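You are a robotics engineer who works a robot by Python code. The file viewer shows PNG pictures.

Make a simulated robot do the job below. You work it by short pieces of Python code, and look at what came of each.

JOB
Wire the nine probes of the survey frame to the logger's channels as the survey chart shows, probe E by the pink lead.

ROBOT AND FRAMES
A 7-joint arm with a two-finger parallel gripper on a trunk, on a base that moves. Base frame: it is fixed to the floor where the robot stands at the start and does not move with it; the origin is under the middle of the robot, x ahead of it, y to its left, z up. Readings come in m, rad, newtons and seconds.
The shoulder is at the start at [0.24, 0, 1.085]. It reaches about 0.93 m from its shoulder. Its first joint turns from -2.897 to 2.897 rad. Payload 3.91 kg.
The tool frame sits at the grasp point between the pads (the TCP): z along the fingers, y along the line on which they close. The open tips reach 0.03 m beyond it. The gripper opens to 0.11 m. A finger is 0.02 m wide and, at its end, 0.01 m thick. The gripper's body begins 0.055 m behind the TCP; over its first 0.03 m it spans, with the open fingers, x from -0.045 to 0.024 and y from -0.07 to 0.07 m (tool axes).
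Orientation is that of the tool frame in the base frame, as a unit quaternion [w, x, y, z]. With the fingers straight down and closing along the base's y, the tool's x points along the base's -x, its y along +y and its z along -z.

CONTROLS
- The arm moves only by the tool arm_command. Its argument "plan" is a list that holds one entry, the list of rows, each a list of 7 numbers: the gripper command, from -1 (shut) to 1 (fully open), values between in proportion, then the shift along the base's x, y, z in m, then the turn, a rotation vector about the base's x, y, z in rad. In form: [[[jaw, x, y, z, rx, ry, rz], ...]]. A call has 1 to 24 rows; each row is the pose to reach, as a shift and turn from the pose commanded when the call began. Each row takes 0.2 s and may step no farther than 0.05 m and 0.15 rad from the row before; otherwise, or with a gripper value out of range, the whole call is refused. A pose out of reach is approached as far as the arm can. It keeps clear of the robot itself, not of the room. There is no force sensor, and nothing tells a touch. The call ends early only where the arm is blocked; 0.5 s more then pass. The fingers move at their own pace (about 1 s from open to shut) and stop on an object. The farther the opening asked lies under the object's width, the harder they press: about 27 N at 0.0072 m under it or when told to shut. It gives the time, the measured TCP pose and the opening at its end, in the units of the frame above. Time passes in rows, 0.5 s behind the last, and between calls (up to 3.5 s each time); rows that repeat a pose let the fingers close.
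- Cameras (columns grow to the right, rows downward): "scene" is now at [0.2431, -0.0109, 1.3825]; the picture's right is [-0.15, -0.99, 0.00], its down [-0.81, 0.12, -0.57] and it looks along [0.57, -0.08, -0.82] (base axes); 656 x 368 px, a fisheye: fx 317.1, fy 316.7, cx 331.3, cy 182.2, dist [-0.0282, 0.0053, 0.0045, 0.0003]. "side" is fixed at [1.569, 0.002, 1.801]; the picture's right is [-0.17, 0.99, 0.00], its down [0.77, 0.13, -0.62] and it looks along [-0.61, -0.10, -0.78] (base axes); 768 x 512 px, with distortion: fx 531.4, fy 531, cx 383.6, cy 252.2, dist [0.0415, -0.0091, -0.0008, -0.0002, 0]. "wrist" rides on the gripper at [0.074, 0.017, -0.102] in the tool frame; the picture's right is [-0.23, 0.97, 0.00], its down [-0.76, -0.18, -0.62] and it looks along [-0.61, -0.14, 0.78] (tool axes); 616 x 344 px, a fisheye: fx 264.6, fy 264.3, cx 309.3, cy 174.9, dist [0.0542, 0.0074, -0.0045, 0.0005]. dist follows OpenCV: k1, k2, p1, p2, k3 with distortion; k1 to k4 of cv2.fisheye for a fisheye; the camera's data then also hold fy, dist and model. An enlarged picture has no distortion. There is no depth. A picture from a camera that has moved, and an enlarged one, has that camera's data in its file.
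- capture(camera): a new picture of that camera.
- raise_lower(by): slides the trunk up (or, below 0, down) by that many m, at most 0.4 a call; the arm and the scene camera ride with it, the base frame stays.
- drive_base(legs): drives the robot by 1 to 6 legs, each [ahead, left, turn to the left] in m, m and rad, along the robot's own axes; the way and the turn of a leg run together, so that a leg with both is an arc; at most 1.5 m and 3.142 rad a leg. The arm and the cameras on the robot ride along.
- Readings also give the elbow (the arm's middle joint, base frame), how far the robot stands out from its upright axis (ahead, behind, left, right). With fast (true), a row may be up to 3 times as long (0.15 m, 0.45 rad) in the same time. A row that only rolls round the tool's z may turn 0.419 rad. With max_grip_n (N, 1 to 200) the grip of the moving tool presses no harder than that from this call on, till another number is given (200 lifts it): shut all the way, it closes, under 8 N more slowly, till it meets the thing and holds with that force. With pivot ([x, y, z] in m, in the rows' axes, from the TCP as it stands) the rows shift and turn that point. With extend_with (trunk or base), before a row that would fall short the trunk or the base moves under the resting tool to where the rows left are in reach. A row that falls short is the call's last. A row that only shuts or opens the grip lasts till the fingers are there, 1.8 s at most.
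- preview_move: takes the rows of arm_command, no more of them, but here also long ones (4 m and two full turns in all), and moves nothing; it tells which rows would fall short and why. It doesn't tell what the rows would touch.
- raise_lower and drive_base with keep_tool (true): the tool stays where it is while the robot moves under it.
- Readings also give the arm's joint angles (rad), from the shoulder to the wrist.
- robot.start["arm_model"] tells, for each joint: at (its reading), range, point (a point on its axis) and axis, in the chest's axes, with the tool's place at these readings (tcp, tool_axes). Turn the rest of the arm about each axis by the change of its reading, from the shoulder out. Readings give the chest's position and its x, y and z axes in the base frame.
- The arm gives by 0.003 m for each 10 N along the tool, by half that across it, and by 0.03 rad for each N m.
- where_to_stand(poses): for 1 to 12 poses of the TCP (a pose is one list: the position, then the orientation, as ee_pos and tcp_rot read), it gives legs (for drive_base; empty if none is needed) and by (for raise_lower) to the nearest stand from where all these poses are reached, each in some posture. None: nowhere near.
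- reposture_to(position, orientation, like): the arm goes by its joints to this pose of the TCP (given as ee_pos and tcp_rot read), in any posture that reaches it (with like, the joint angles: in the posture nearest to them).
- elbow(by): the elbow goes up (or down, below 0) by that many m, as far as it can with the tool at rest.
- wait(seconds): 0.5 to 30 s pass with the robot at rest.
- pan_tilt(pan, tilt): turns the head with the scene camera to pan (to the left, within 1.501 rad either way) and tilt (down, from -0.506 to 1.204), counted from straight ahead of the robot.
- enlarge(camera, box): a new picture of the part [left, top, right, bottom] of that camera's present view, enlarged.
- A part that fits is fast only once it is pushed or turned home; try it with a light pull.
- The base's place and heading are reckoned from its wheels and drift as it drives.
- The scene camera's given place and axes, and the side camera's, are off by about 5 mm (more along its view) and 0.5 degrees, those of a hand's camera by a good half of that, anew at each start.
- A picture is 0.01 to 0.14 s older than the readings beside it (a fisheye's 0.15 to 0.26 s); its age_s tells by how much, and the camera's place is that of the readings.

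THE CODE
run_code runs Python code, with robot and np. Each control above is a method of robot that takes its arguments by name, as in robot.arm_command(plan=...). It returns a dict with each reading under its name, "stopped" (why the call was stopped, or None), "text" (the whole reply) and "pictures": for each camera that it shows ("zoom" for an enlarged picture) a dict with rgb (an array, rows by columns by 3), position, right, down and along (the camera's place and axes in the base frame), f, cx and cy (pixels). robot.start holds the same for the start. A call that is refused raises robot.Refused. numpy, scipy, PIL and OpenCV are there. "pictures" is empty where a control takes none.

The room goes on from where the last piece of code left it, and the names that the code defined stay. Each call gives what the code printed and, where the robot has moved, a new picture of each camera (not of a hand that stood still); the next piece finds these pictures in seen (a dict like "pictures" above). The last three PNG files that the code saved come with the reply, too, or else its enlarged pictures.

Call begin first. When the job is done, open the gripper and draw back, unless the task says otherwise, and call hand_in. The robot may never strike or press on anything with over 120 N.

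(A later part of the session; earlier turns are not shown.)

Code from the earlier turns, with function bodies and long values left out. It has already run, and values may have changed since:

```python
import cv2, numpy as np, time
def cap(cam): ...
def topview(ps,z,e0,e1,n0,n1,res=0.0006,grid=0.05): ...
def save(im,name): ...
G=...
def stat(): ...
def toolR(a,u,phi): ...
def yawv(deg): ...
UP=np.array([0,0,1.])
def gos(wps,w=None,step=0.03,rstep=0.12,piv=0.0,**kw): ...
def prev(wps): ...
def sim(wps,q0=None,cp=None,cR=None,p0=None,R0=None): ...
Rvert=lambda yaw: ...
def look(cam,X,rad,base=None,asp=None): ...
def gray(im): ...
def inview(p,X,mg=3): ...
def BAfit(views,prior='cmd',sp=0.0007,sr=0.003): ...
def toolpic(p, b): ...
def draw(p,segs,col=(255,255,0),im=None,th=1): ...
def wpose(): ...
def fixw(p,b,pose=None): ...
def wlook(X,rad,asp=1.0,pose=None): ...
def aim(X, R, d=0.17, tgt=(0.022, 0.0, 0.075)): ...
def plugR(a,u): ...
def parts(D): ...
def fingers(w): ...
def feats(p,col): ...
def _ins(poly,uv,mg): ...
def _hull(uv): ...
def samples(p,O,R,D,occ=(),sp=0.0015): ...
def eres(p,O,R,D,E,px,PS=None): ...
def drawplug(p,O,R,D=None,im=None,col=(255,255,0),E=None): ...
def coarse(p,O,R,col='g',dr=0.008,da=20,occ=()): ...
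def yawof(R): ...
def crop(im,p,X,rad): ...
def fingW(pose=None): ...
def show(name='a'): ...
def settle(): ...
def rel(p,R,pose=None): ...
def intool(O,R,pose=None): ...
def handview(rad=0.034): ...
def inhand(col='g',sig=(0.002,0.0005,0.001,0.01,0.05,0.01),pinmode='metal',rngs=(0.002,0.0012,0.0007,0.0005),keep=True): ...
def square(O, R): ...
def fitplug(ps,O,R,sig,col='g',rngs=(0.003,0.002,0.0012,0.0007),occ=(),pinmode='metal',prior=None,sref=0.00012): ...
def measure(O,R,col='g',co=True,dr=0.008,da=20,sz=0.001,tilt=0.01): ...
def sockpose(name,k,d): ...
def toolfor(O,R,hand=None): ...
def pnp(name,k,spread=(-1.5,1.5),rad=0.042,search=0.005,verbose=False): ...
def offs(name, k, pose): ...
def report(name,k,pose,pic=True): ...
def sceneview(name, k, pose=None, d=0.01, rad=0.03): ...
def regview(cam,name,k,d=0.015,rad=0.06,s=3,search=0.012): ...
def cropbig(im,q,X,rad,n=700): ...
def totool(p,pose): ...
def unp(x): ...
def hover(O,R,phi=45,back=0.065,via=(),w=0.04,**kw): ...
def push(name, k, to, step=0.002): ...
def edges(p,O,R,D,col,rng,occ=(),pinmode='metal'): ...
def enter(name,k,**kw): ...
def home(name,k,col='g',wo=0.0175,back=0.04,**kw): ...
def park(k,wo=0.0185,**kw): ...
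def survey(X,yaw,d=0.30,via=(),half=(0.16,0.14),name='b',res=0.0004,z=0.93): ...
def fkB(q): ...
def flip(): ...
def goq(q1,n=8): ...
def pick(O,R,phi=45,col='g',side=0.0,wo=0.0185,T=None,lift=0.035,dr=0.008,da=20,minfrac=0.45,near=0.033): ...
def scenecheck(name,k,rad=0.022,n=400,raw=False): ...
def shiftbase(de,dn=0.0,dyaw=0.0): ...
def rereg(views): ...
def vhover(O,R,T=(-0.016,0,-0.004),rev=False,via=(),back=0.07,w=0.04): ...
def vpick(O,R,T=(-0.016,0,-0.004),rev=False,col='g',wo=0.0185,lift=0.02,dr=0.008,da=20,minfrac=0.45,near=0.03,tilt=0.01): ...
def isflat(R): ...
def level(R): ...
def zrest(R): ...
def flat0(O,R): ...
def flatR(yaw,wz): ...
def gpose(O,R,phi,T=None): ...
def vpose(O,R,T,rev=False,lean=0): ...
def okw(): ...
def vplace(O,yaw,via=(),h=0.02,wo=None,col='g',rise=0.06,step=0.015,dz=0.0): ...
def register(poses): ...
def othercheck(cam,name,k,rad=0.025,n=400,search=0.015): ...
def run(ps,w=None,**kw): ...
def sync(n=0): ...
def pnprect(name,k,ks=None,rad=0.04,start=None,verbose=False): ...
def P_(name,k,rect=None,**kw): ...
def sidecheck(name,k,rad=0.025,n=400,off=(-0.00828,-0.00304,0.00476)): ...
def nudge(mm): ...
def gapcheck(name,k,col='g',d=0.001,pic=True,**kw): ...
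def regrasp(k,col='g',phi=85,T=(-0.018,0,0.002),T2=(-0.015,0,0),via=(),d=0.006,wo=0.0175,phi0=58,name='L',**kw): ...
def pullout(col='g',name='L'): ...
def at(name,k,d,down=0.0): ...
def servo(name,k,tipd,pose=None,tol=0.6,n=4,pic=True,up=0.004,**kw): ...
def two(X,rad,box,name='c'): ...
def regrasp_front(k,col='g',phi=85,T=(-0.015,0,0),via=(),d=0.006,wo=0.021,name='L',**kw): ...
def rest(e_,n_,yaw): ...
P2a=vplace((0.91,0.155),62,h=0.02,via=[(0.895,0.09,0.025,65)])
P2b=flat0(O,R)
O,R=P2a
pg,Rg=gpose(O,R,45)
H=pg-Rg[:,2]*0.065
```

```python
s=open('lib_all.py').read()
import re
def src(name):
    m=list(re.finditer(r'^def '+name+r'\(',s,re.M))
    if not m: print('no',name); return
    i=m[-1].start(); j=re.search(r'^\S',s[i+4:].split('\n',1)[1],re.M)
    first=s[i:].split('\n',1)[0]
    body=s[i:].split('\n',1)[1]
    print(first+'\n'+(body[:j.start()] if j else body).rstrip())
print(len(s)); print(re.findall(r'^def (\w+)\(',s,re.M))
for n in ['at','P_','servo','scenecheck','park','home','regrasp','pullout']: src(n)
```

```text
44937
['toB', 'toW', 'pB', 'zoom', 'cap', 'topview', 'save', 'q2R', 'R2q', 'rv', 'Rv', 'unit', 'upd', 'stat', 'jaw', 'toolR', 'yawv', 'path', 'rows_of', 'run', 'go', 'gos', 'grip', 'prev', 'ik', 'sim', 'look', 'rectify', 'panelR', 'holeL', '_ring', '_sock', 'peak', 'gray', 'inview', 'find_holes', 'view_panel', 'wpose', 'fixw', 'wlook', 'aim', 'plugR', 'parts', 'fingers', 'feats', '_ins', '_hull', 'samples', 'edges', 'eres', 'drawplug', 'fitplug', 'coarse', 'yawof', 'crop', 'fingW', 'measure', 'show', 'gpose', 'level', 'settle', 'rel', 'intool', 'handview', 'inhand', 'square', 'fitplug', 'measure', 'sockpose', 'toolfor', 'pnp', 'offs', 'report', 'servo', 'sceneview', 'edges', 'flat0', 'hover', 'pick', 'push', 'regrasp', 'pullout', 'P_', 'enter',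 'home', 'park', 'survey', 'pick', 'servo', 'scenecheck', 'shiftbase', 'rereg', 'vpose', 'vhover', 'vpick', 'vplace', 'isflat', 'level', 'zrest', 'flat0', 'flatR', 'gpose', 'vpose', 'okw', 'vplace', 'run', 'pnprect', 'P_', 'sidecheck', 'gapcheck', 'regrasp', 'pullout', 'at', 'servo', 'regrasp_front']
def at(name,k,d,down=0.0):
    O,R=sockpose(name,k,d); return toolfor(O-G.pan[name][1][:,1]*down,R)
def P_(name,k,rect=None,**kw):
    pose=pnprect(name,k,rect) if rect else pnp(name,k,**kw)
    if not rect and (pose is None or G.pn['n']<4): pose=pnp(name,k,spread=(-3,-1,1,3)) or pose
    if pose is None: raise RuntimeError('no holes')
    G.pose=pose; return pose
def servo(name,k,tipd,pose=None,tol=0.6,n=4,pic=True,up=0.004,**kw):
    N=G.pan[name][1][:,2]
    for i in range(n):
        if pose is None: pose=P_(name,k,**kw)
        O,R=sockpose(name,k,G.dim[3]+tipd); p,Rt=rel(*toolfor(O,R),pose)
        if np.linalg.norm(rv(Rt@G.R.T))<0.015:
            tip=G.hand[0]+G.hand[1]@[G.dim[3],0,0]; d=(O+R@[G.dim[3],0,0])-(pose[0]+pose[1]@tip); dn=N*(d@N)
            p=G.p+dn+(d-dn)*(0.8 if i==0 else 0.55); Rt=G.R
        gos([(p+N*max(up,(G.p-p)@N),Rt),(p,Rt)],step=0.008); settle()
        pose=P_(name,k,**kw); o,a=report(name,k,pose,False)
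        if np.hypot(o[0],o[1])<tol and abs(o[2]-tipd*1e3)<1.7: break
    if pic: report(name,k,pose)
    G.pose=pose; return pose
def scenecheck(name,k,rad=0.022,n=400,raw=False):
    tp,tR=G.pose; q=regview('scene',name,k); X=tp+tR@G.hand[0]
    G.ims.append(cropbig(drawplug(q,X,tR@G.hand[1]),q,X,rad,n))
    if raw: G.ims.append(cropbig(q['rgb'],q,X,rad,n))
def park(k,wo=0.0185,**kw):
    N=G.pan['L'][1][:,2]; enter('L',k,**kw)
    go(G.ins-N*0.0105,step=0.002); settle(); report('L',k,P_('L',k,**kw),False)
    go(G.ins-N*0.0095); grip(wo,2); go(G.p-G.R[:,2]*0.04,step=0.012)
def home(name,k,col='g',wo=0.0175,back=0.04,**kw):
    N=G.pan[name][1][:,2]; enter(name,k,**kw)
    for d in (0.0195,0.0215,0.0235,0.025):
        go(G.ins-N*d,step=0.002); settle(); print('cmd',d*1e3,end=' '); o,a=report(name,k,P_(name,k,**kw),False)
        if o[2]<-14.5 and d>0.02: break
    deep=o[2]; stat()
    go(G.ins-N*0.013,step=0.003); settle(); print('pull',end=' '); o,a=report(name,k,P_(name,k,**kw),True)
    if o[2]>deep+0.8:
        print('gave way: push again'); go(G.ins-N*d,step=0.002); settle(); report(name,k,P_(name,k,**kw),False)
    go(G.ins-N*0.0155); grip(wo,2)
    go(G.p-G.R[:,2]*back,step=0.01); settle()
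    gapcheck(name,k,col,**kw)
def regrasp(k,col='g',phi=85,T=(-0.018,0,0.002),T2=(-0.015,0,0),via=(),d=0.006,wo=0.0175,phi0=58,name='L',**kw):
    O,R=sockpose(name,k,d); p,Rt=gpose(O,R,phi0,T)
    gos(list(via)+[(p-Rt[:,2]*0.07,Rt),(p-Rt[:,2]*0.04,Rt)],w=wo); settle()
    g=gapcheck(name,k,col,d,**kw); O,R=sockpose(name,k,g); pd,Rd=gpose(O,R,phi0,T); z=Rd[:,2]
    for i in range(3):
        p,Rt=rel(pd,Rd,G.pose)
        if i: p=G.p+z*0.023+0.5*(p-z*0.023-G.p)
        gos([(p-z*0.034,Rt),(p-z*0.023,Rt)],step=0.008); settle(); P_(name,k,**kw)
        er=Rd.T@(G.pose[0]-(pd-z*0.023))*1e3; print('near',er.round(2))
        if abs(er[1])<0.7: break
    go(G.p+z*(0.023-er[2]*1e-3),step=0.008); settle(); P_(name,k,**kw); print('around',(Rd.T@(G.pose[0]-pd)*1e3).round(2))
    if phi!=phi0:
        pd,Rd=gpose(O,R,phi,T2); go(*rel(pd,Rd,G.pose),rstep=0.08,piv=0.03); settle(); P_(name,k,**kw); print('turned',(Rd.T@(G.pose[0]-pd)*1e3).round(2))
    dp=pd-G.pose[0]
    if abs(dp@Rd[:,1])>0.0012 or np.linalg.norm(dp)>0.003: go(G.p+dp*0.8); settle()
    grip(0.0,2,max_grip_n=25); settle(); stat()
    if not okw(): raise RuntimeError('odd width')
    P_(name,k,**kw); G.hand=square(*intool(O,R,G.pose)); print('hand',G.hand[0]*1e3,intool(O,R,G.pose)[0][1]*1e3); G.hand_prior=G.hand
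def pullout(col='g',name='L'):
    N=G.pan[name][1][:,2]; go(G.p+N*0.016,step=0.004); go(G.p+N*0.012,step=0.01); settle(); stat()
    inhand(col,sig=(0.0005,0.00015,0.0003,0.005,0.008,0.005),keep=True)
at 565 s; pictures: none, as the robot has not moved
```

```python
for n in ['hover','pick','measure','vhover','vpick','vplace','survey','gapcheck','regrasp_front','report','enter','release']: src(n)
```

```text
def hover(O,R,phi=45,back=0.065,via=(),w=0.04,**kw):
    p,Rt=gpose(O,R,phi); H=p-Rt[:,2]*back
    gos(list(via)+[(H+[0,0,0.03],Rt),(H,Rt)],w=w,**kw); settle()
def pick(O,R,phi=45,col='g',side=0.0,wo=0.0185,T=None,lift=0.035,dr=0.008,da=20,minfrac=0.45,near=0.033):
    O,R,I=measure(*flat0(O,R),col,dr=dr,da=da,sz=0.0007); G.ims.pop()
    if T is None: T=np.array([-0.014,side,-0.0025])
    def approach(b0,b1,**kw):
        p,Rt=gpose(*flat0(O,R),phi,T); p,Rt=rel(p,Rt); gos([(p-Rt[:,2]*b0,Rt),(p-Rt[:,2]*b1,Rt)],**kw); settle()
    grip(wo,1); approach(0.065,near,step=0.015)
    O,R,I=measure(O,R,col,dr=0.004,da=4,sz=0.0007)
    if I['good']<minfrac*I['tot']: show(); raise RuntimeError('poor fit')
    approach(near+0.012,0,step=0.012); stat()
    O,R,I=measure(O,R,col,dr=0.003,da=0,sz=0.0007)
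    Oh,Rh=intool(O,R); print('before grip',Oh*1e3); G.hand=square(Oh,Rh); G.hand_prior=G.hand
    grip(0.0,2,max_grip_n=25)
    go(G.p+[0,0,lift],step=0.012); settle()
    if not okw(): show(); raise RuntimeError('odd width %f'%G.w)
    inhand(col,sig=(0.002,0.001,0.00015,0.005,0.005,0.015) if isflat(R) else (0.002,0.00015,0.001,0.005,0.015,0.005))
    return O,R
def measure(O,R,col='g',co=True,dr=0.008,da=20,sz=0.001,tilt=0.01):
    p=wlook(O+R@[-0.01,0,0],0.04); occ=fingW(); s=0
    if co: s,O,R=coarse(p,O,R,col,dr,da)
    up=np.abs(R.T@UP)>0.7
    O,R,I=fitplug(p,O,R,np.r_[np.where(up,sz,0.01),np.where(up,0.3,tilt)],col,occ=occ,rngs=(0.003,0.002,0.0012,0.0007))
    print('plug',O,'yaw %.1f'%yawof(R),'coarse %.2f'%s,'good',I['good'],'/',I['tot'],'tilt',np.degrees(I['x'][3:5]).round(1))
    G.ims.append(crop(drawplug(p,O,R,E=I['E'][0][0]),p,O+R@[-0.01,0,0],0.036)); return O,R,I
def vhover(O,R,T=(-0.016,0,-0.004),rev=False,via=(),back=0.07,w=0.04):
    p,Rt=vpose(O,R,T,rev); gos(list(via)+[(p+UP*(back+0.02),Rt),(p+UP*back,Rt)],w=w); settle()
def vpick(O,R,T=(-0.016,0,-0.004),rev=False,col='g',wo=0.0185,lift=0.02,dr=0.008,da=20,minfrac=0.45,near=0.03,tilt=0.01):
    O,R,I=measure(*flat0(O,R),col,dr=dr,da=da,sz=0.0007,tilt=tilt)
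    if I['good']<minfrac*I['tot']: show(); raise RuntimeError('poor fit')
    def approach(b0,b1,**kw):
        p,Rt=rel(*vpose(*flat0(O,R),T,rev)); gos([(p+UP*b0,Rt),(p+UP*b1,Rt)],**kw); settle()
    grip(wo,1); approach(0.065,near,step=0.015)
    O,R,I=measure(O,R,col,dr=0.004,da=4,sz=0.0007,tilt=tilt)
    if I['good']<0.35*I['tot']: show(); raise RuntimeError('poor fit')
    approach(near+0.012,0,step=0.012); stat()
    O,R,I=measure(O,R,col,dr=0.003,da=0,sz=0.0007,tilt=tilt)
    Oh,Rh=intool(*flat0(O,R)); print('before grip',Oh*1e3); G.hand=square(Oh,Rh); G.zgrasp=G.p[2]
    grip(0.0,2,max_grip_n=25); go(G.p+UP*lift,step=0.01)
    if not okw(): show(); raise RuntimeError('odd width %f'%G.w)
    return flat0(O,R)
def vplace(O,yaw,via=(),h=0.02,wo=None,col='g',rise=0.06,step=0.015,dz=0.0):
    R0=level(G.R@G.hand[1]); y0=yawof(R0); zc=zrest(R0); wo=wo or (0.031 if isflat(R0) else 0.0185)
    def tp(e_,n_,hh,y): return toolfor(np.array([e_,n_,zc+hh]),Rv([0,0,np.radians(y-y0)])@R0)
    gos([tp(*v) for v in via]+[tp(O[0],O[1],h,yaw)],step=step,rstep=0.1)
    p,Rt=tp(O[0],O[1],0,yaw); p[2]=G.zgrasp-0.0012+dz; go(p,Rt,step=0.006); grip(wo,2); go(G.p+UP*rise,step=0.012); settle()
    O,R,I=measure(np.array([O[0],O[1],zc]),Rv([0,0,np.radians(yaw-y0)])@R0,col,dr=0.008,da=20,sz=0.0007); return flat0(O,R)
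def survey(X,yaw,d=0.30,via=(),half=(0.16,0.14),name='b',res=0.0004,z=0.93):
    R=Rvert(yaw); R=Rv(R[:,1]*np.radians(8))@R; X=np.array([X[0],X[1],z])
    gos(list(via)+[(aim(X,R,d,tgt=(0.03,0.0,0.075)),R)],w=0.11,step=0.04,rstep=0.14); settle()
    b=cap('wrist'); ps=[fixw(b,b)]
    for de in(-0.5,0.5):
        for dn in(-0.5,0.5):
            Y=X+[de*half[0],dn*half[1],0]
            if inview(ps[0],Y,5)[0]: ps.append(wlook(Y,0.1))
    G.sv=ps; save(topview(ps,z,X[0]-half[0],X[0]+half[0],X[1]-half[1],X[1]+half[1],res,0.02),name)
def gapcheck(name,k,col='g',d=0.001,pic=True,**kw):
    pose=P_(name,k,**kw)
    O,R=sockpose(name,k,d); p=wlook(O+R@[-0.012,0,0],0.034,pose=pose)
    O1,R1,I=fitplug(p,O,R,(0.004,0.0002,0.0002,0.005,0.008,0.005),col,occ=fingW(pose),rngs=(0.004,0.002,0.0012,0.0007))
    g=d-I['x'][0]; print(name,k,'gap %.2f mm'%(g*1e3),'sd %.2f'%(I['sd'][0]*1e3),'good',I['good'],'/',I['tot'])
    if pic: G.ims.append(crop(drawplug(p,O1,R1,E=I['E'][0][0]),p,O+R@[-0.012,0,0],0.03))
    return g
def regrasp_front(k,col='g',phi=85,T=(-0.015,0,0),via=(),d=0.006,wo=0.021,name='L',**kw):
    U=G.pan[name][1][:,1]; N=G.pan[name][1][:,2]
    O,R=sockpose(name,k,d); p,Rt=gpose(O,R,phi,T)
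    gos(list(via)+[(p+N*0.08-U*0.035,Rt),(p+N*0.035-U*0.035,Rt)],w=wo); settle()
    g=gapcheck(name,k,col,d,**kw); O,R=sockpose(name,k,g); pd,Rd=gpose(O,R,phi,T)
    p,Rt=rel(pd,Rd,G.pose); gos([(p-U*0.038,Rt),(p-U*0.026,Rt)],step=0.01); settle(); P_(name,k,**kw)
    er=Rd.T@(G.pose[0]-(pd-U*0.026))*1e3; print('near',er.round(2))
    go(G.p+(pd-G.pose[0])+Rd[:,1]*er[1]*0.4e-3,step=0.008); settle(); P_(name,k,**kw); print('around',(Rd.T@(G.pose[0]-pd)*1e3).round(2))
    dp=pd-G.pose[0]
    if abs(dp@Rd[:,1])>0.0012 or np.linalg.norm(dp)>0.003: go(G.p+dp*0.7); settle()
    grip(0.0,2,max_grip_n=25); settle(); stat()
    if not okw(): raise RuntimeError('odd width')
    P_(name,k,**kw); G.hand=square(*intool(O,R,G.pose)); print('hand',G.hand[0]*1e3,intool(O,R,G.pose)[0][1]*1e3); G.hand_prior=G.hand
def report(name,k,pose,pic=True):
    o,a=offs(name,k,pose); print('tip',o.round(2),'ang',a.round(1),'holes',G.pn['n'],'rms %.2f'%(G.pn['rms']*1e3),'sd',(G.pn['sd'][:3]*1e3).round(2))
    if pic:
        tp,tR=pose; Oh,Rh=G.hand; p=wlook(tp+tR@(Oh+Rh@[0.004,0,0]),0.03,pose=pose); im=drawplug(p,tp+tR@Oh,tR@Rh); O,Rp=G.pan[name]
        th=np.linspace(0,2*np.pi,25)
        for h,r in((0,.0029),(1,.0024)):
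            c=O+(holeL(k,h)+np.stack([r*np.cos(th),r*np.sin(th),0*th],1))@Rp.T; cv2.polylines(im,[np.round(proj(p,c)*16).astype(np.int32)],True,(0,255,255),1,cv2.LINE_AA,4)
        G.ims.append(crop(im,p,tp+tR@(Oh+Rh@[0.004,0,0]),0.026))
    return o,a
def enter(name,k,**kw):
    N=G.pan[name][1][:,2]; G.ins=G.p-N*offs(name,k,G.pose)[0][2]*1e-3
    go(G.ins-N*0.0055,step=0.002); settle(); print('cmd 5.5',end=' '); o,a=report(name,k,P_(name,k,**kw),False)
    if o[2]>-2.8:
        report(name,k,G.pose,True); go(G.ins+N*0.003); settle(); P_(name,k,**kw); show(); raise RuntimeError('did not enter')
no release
at 565 s; pictures: none, as the robot has not moved
```

```python
stat()
a=cap('side'); b=cap('scene'); 
save(a['rgb'],'a'); save(b['rgb'],'b')
z=look('side',[0.95,0.1,0.93],0.3); save(z['rgb'],'c')
print(G.hand)
```

```text
t 565.3 p [0.8912 0.1253 0.9792] err_mm [-0.6  2.  -1.2] rot_deg [0.07 0.12 0.1 ] w 0.0122 q [ 1.73  1.51 -1.61  1.88  2.28 -1.62  1.49] elb [0.55 0.22 1.14] chestz 1.156
(array([ 0.0114, -0.0002,  0.0378]), array([[ 0.7106, -0.0025,  0.7036],
       [-0.0017, -1.    , -0.0018],
       [ 0.7036,  0.0001, -0.7106]]))
at 565 s; pictures: a.png, b.png, c.png
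```

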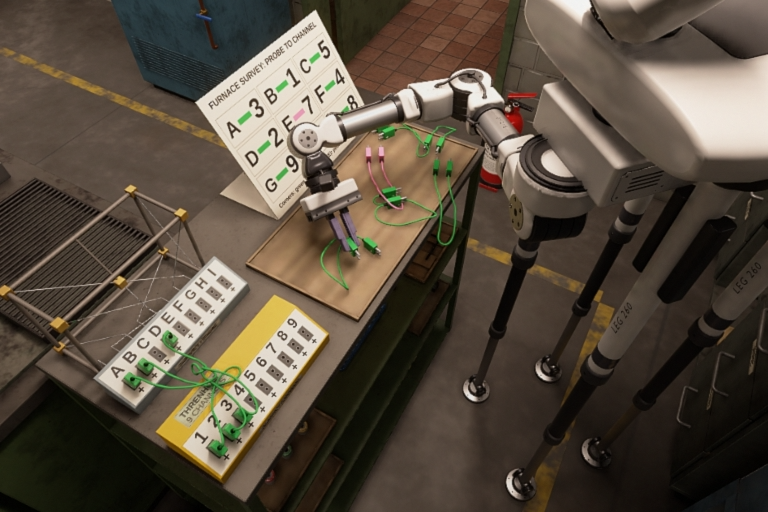

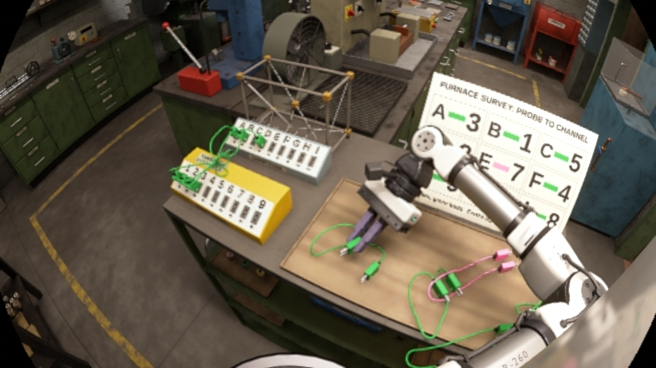

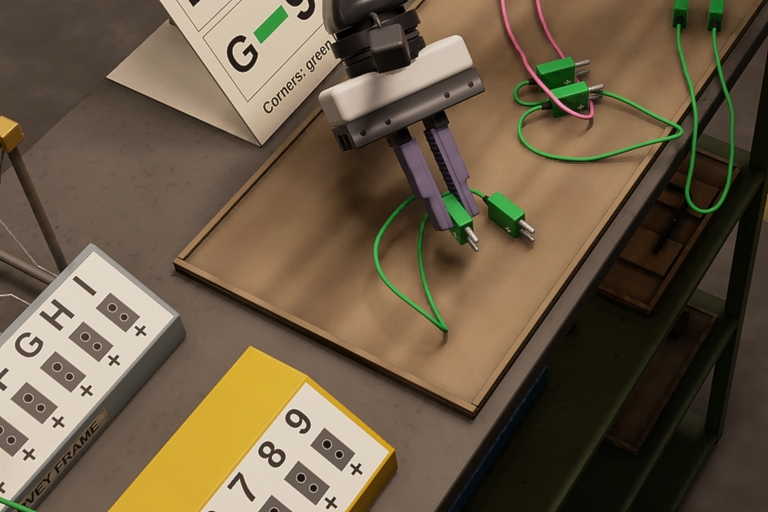

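```python
G.ims=[]
wps=[([0.955,0.18,1.03],toolR(yawv(110),UP,25)),([1.01,0.18,1.06],toolR(yawv(180),UP,5)),([1.08,0.19,1.08],toolR(yawv(250),UP,-10)),at('L',8,0.05),at('L',8,0.030)]
print(sim(wps))
gos(wps); settle(); stat()
report('L',8,P_('L',8,spread=(-1,-3)))
z=look('side',[0.98,0.12,0.93],0.22); save(z['rgb'],'c'); show()
```

```text
[0.955 0.18  1.03 ] q [ 1.44  1.67 -1.47  2.09  2.12 -1.78  1.2 ] err 0.0 elb [0.63 0.16 1.2 ] wr [0.98 0.1  1.22]
[1.01 0.18 1.06] q [ 1.28  1.63 -1.28  2.21  1.81 -1.85  0.23] err 0.0 elb [0.68 0.14 1.19] wr [1.03 0.18 1.26]
[1.08 0.19 1.08] q [ 1.1   1.48 -1.17  2.05  1.84 -1.87 -0.95] err 0.0 elb [0.74 0.12 1.14] wr [1.07 0.16 1.28]
[1.112 0.198 1.037] q [ 1.01  1.4  -1.24  1.96  1.8  -1.88 -1.28] err 0.0 elb [0.77 0.12 1.11] wr [1.11 0.14 1.23]
[1.111 0.188 1.019] q [ 1.02  1.37 -1.27  1.94  1.76 -1.87 -1.32] err 0.0 elb [0.77 0.12 1.1 ] wr [1.11 0.13 1.22]
[ 1.0184  1.3719 -1.2671  1.9427  1.7636 -1.8684 -1.3184]
t 573.4 p [1.1108 0.1902 1.0183] err_mm [-0.6  2.2 -0.9] rot_deg [-0.03  0.2   0.08] w 0.0122 q [ 1.06  1.51 -1.39  1.95  1.85 -1.71 -1.35] elb [0.75 0.12 1.15] chestz 1.162
tip [ 0.93 -2.98 14.22] ang [ 0.  -0.3 -0.1] holes 10 rms 0.02 sd [0.13 0.09 0.36]
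at 573 s; pictures: scene, wrist, side, c.png, a.png
```

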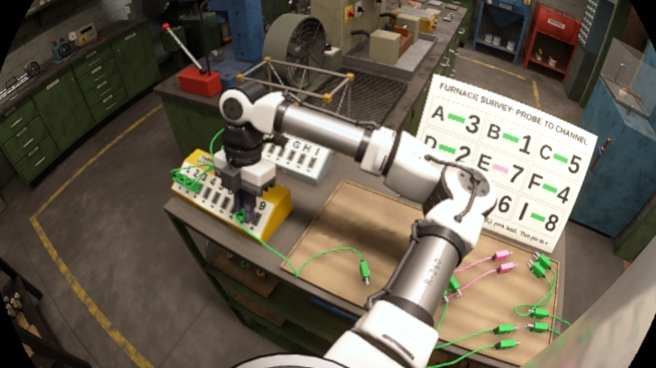

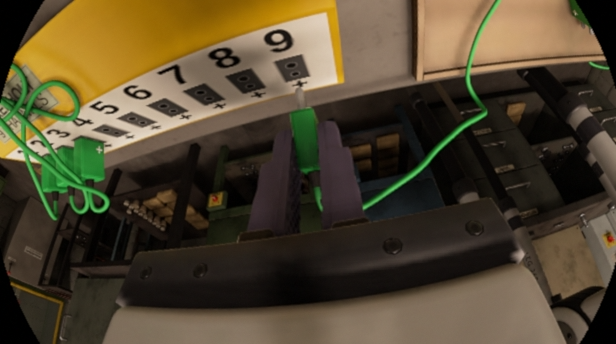

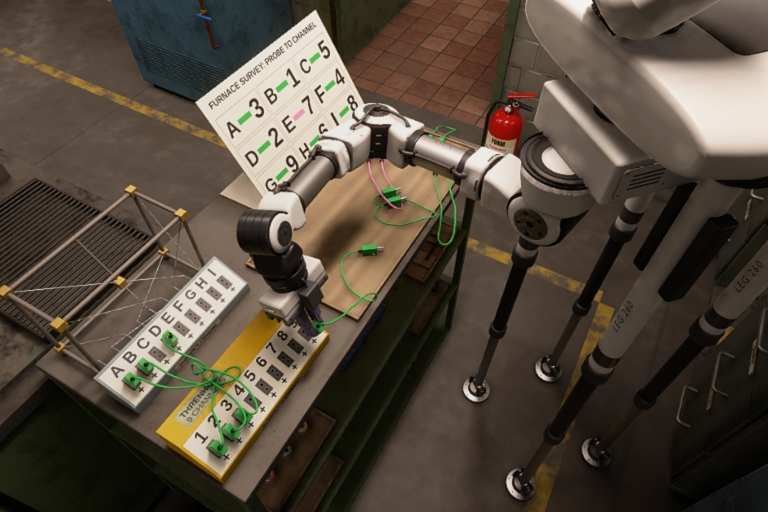

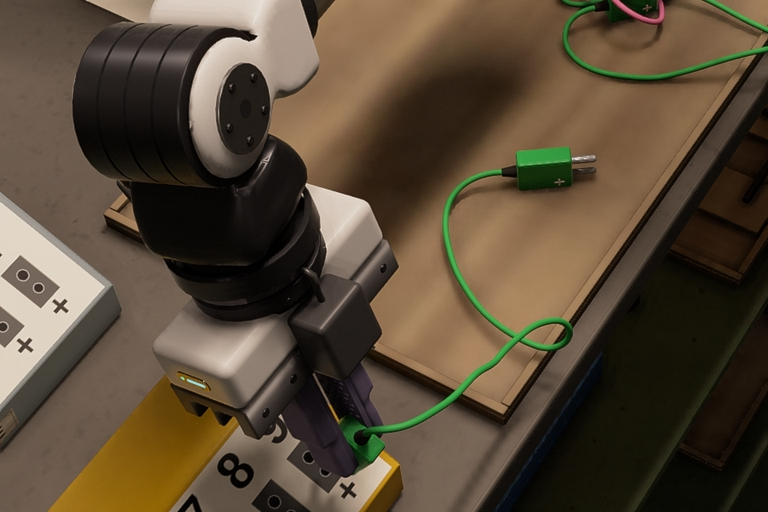

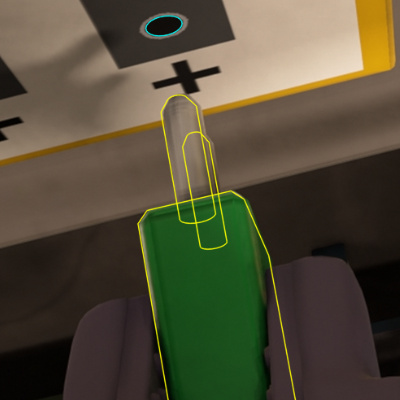

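```python
G.ims=[]
servo('L',8,0.003,None,spread=(-1,-3)); scenecheck('L',8,raw=True); show()
```

```text
tip [-0.63 -0.18  3.03] ang [ 0.  -0.3 -0.1] holes 8 rms 0.03 sd [0.2  0.16 0.46]
tip [-0.05  0.51  2.21] ang [ 0.  -0.3 -0.1] holes 8 rms 0.03 sd [0.2  0.16 0.47]
tip [-0.05  0.51  2.21] ang [ 0.  -0.3 -0.1] holes 8 rms 0.03 sd [0.2  0.16 0.47]
scene reg [(5, 0), (5, 1), (6, 0), (6, 1), (8, 1)] [-0.7598  0.6428 -0.9241] [0.1462 0.1254 0.0852]
at 576 s; pictures: scene, wrist, side, a.png
```

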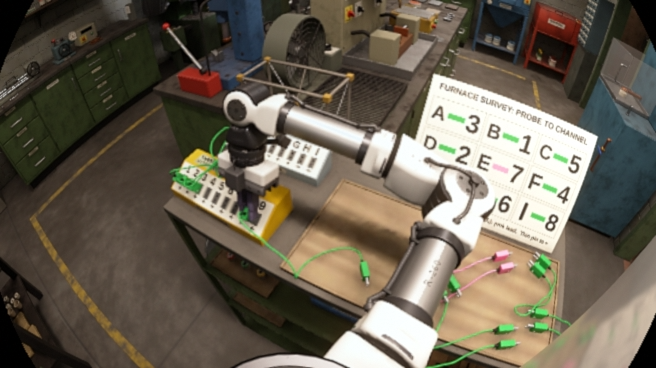

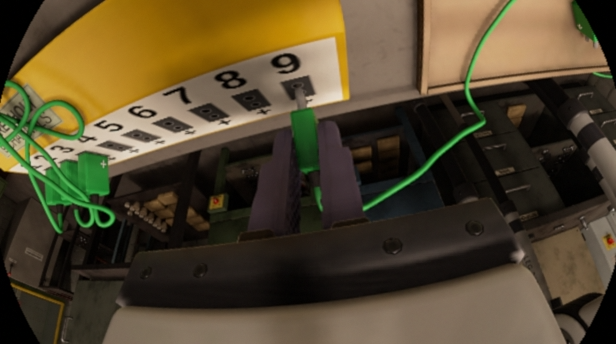

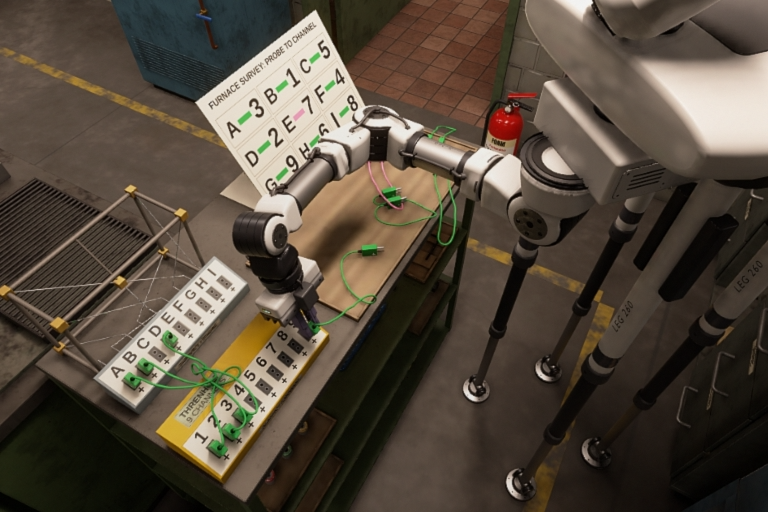

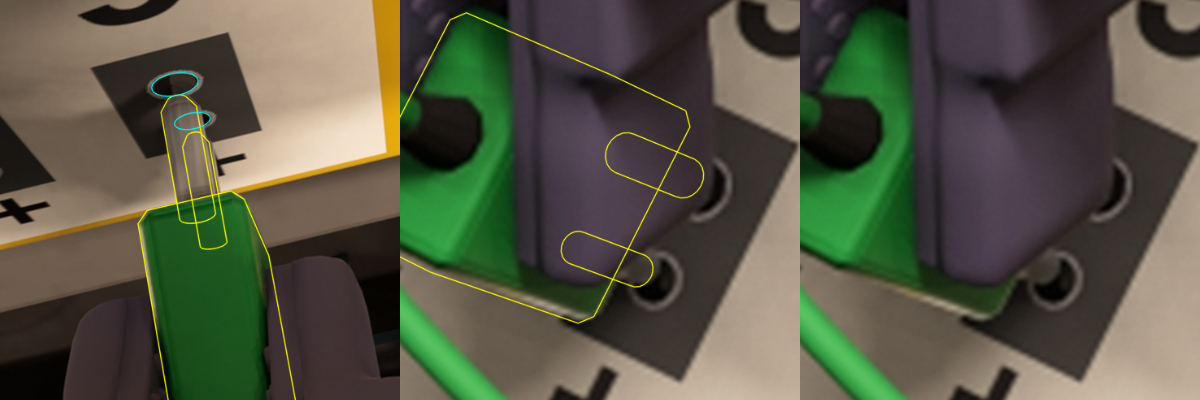

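```python
G.ims=[]
park(8,spread=(-1,-3))
a=cap('side'); save(topview([look('side',[0.92,0.14,0.93],0.16)],0.93,0.78,1.08,0.02,0.26,0.0004,0.02),'b'); show()
```

```text
cmd 5.5 tip [-0.24 -0.12 -4.34] ang [-0.1 -0.2 -0. ] holes 8 rms 0.03 sd [0.21 0.17 0.46]
tip [-0.16 -0.31 -8.4 ] ang [-0.1 -0.3 -0.1] holes 8 rms 0.03 sd [0.22 0.18 0.45]
at 582 s; pictures: scene, wrist, side, b.png
```

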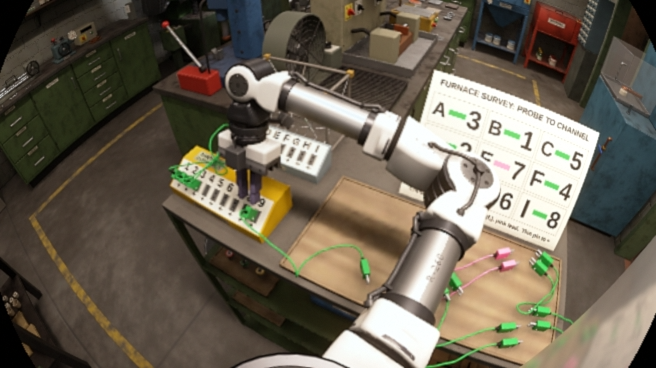

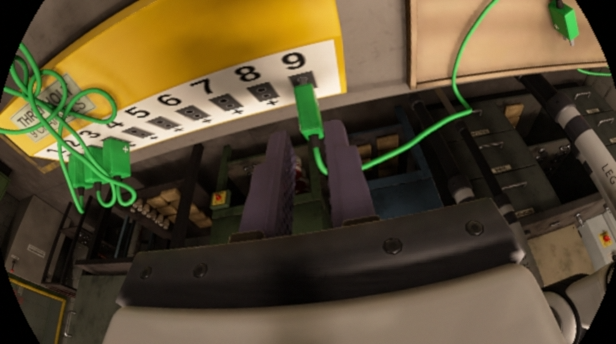

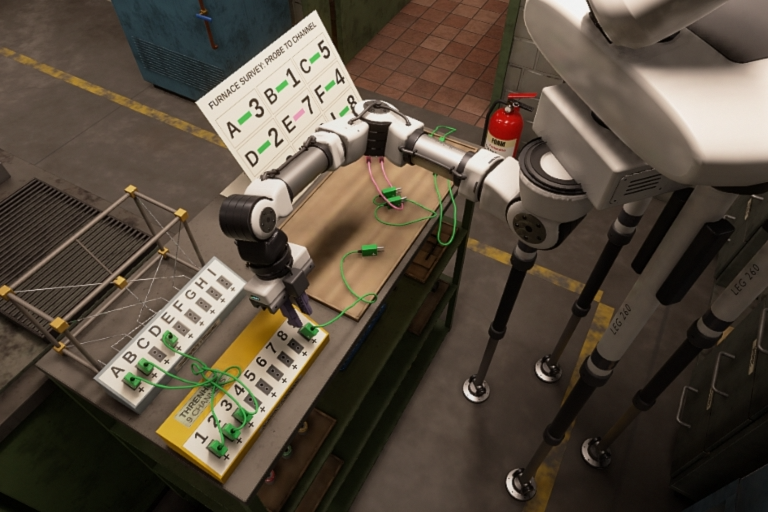

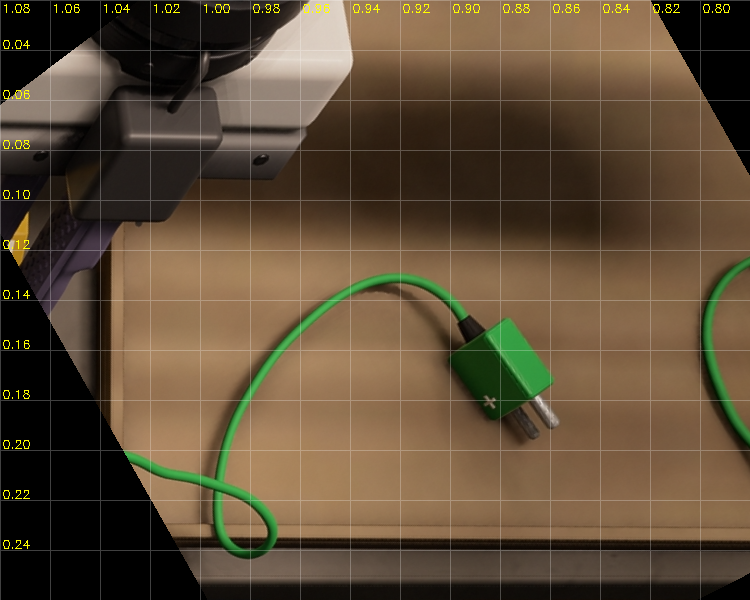

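```python
G.ims=[]
O,R=rest(0.852,0.168,124)
via=[([1.07,0.16,1.08],toolR(yawv(250),UP,-5)),([0.97,0.13,1.08],toolR(yawv(185),UP,15))]
p,Rt=gpose(O,R,45); print(sim(via+[(p-Rt[:,2]*0.065+UP*0.03,Rt),(p,Rt)]))
hover(O,R,45,via=via)
O,R,I=measure(O,R,'g',dr=0.015,da=20,sz=0.0007); show()
```

```text
[1.07 0.16 1.08] q [ 1.18  1.68 -1.28  2.02  1.88 -1.74 -1.06] err 0.0 elb [0.71 0.13 1.2 ] wr [1.06 0.14 1.28]
[0.97 0.13 1.08] q [ 1.36  1.92 -1.42  2.08  1.92 -1.79 -0.08] err 0.0 elb [0.66 0.17 1.28] wr [1.02 0.13 1.28]
[0.897 0.101 1.021] q [ 1.3   1.93 -1.87  1.71  2.31 -1.92  0.55] err 0.0 elb [0.68 0.15 1.27] wr [ 0.98 -0.02  1.17]
[0.872 0.139 0.945] q [ 1.38  1.81 -1.92  1.87  2.18 -1.81  0.62] err 0.0 elb [0.65 0.16 1.23] wr [0.95 0.02 1.09]
[ 1.3792  1.8135 -1.9248  1.8685  2.177  -1.8089  0.6203]
plug [0.855  0.1739 0.9264] yaw 126.2 coarse 0.69 good 72 / 79 tilt [ 0.3 -0.1]
at 588 s; pictures: scene, wrist, side, a.png
```

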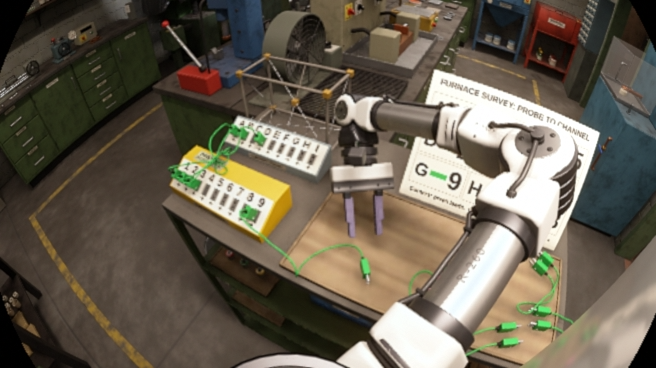

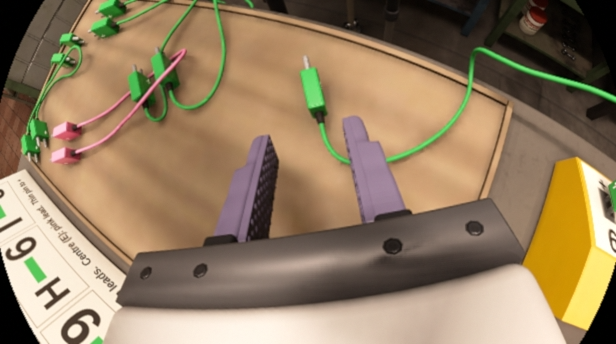

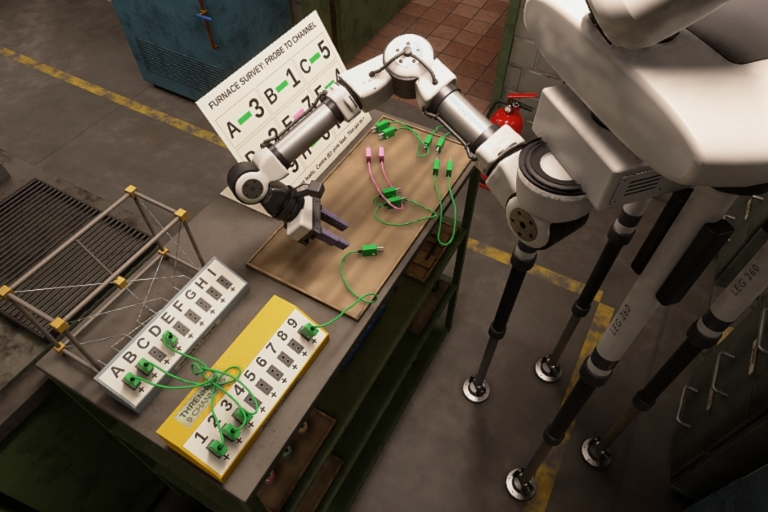

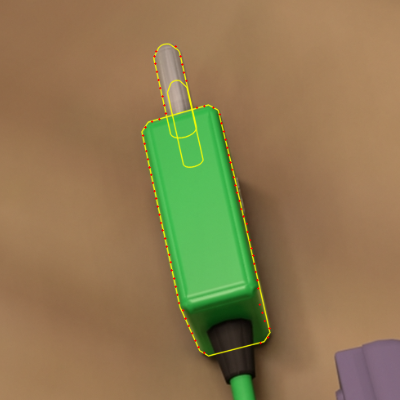

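```python
G.ims=[]
O,R=pick(O,R,45,'g'); stat(); show()
z=look('side',[1.24,0.13,0.98],0.12); save(z['rgb'],'c')
```

```text
plug [0.855  0.1739 0.9264] yaw 126.2 coarse 0.86 good 72 / 79 tilt [ 0.2 -0.1]
plug [0.8562 0.1736 0.9266] yaw 126.7 coarse 0.75 good 50 / 63 tilt [-0.3  0.1]
t 592.9 p [0.8757 0.1459 0.9443] err_mm [-0.6  1.1 -1.2] rot_deg [ 0.32  0.17 -0.27] w 0.019 q [ 1.34  1.86 -1.97  1.89  2.2  -1.77  0.59] elb [0.66 0.15 1.24] chestz 1.153
plug [0.856  0.1733 0.926 ] yaw 126.2 coarse 0.71 good 37 / 50 tilt [ 0.5 -0.1]
before grip [10.9522  0.6259 37.7164]
in hand [10.8547 -0.0446 37.0924] phi 44.6 d [-0.51  0.05  0.29  0.13 -0.3  -0.01] sd [0.2  0.1  0.49 0.25 0.64 0.19] good 24 / 30 w 0.0117
t 595.4 p [0.8772 0.1473 0.9786] err_mm [ 0.9  2.5 -1.9] rot_deg [ 0.11  0.03 -0.02] w 0.0117 q [ 1.36  1.92 -1.92  1.91  2.25 -1.8   0.58] elb [0.66 0.16 1.26] chestz 1.153
at 595 s; pictures: scene, wrist, side, a.png, c.png
```

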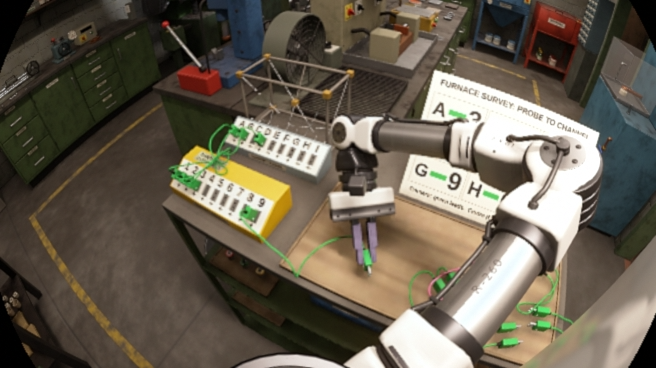

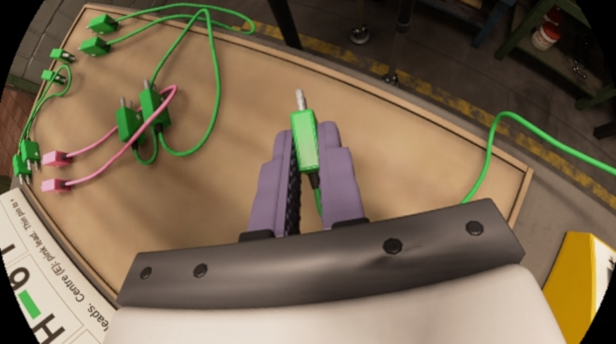

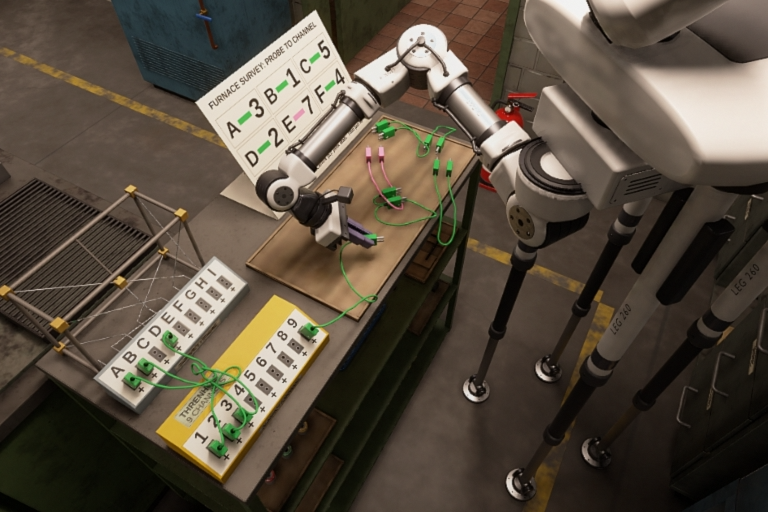

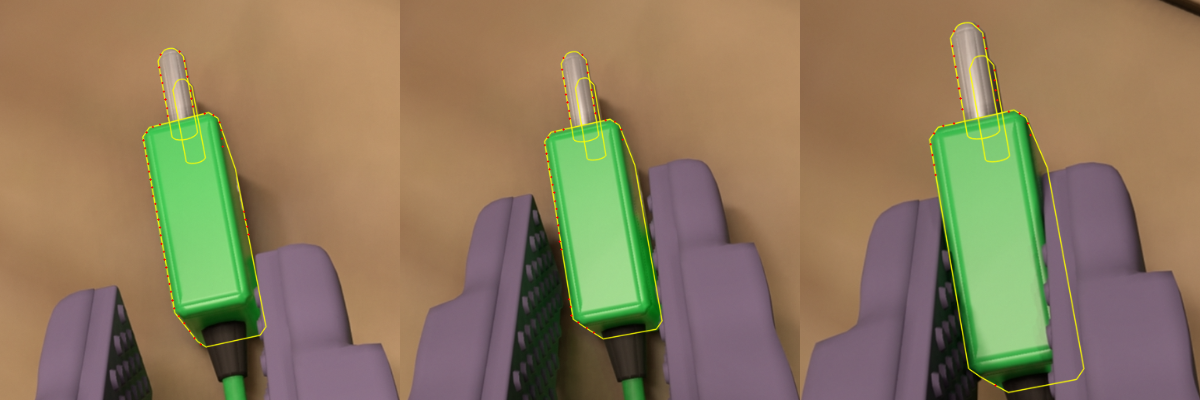

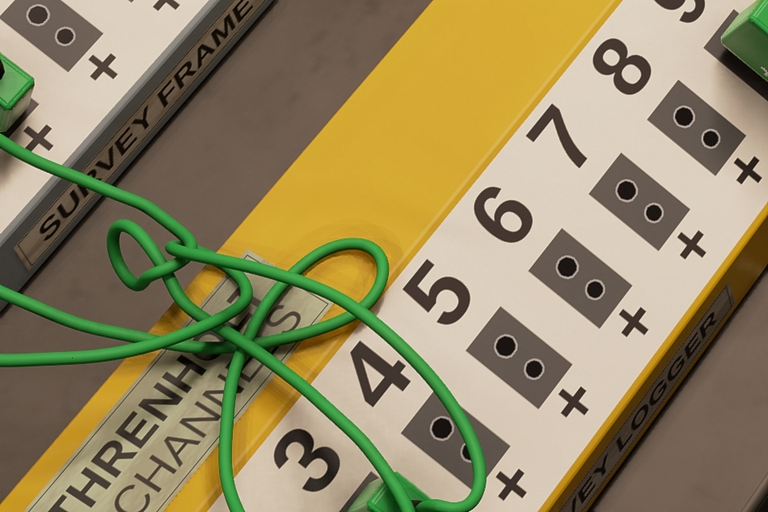

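```python
G.ims=[]
wps=[([0.95,0.19,1.05],toolR(yawv(170),UP,15)),([1.04,0.23,1.10],toolR(yawv(225),UP,0)),([1.15,0.24,1.11],toolR(yawv(268),UP,-12)),at('L',4,0.06,0.01),at('L',4,0.030)]
print(sim(wps))
gos(wps); settle(); stat()
report('L',4,P_('L',4,spread=(0,2)))
z=look('side',[1.22,0.16,0.98],0.16); save(z['rgb'],'c'); show()
```

```text
[0.95 0.19 1.05] q [ 1.43  1.99 -1.46  2.27  2.03 -1.64  0.26] err 0.0 elb [0.64 0.18 1.3 ] wr [1.   0.18 1.25]
[1.04 0.23 1.1 ] q [ 1.26  1.85 -1.24  2.25  2.   -1.64 -0.47] err 0.0 elb [0.69 0.15 1.26] wr [1.04 0.23 1.3 ]
[1.15 0.24 1.11] q [ 0.91  1.72 -1.26  1.91  2.02 -1.73 -1.17] err 0.0 elb [0.81 0.12 1.22] wr [1.15 0.2  1.31]
[1.232 0.21  1.039] q [ 0.72  1.62 -1.41  1.64  1.9  -1.67 -1.33] err 0.0 elb [0.88 0.12 1.18] wr [1.23 0.16 1.24]
[1.232 0.186 1.018] q [ 0.73  1.6  -1.44  1.59  1.87 -1.66 -1.4 ] err 0.0 elb [0.87 0.12 1.17] wr [1.23 0.13 1.22]
[ 0.7298  1.5966 -1.4356  1.5896  1.8662 -1.6639 -1.3963]
t 603.0 p [1.232  0.1846 1.0162] err_mm [ 0.4 -1.3 -2.1] rot_deg [-0.24 -0.05  0.12] w 0.0117 q [ 0.73  1.55 -1.42  1.59  1.82 -1.68 -1.39] elb [0.88 0.12 1.16] chestz 1.163
tip [-0.66 -0.03 12.34] ang [ 0.1 -0.2 -0.3] holes 10 rms 0.03 sd [0.1  0.08 0.2 ]
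at 603 s; pictures: scene, wrist, side, c.png, a.png
```

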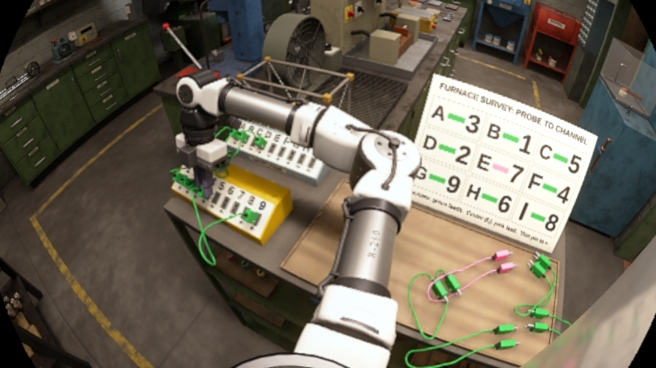

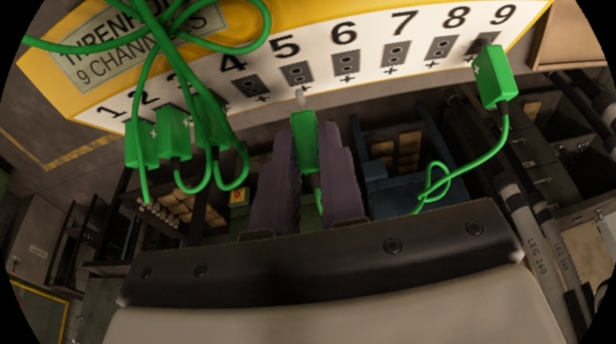

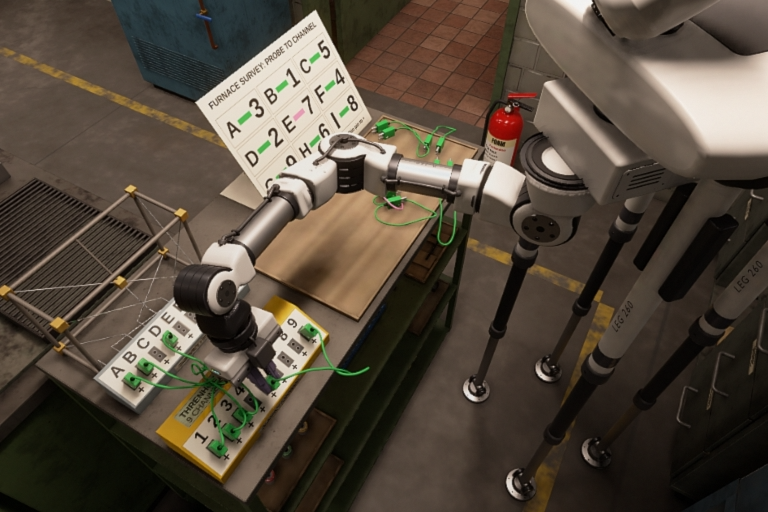

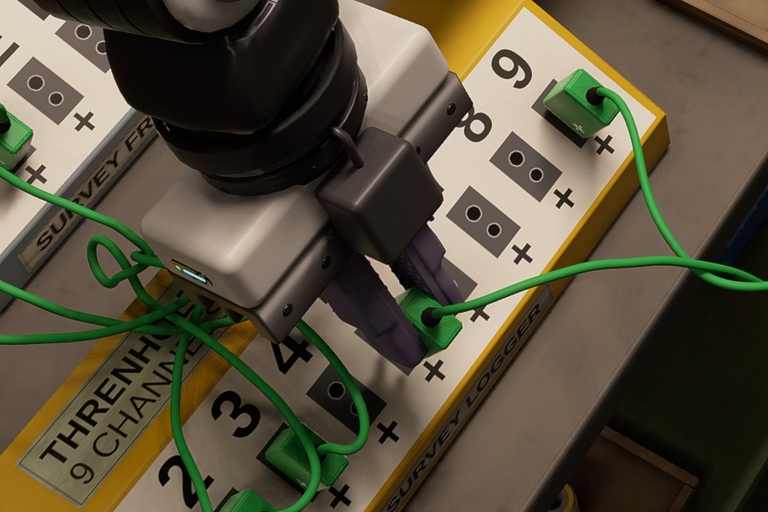

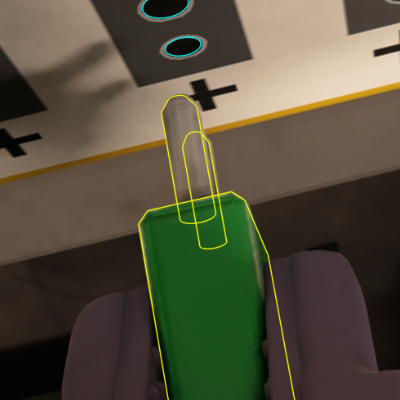

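```python
G.ims=[]
gos([at('L',3,0.026)],step=0.01); settle()
servo('L',3,0.003,None,spread=(1,3)); scenecheck('L',3,raw=True); show()
```

```text
tip [-0.23  0.11  2.67] ang [ 0.1 -0.3 -0.3] holes 8 rms 0.03 sd [0.18 0.09 0.39]
tip [-0.23  0.11  2.67] ang [ 0.1 -0.3 -0.3] holes 8 rms 0.03 sd [0.18 0.09 0.39]
scene reg [(3, 0), (3, 1), (4, 0), (4, 1), (5, 0), (5, 1), (6, 0), (6, 1)] [-0.9414  0.5375 -1.081 ] [0.0911 0.1365 0.0623]
at 606 s; pictures: scene, wrist, side, a.png
```

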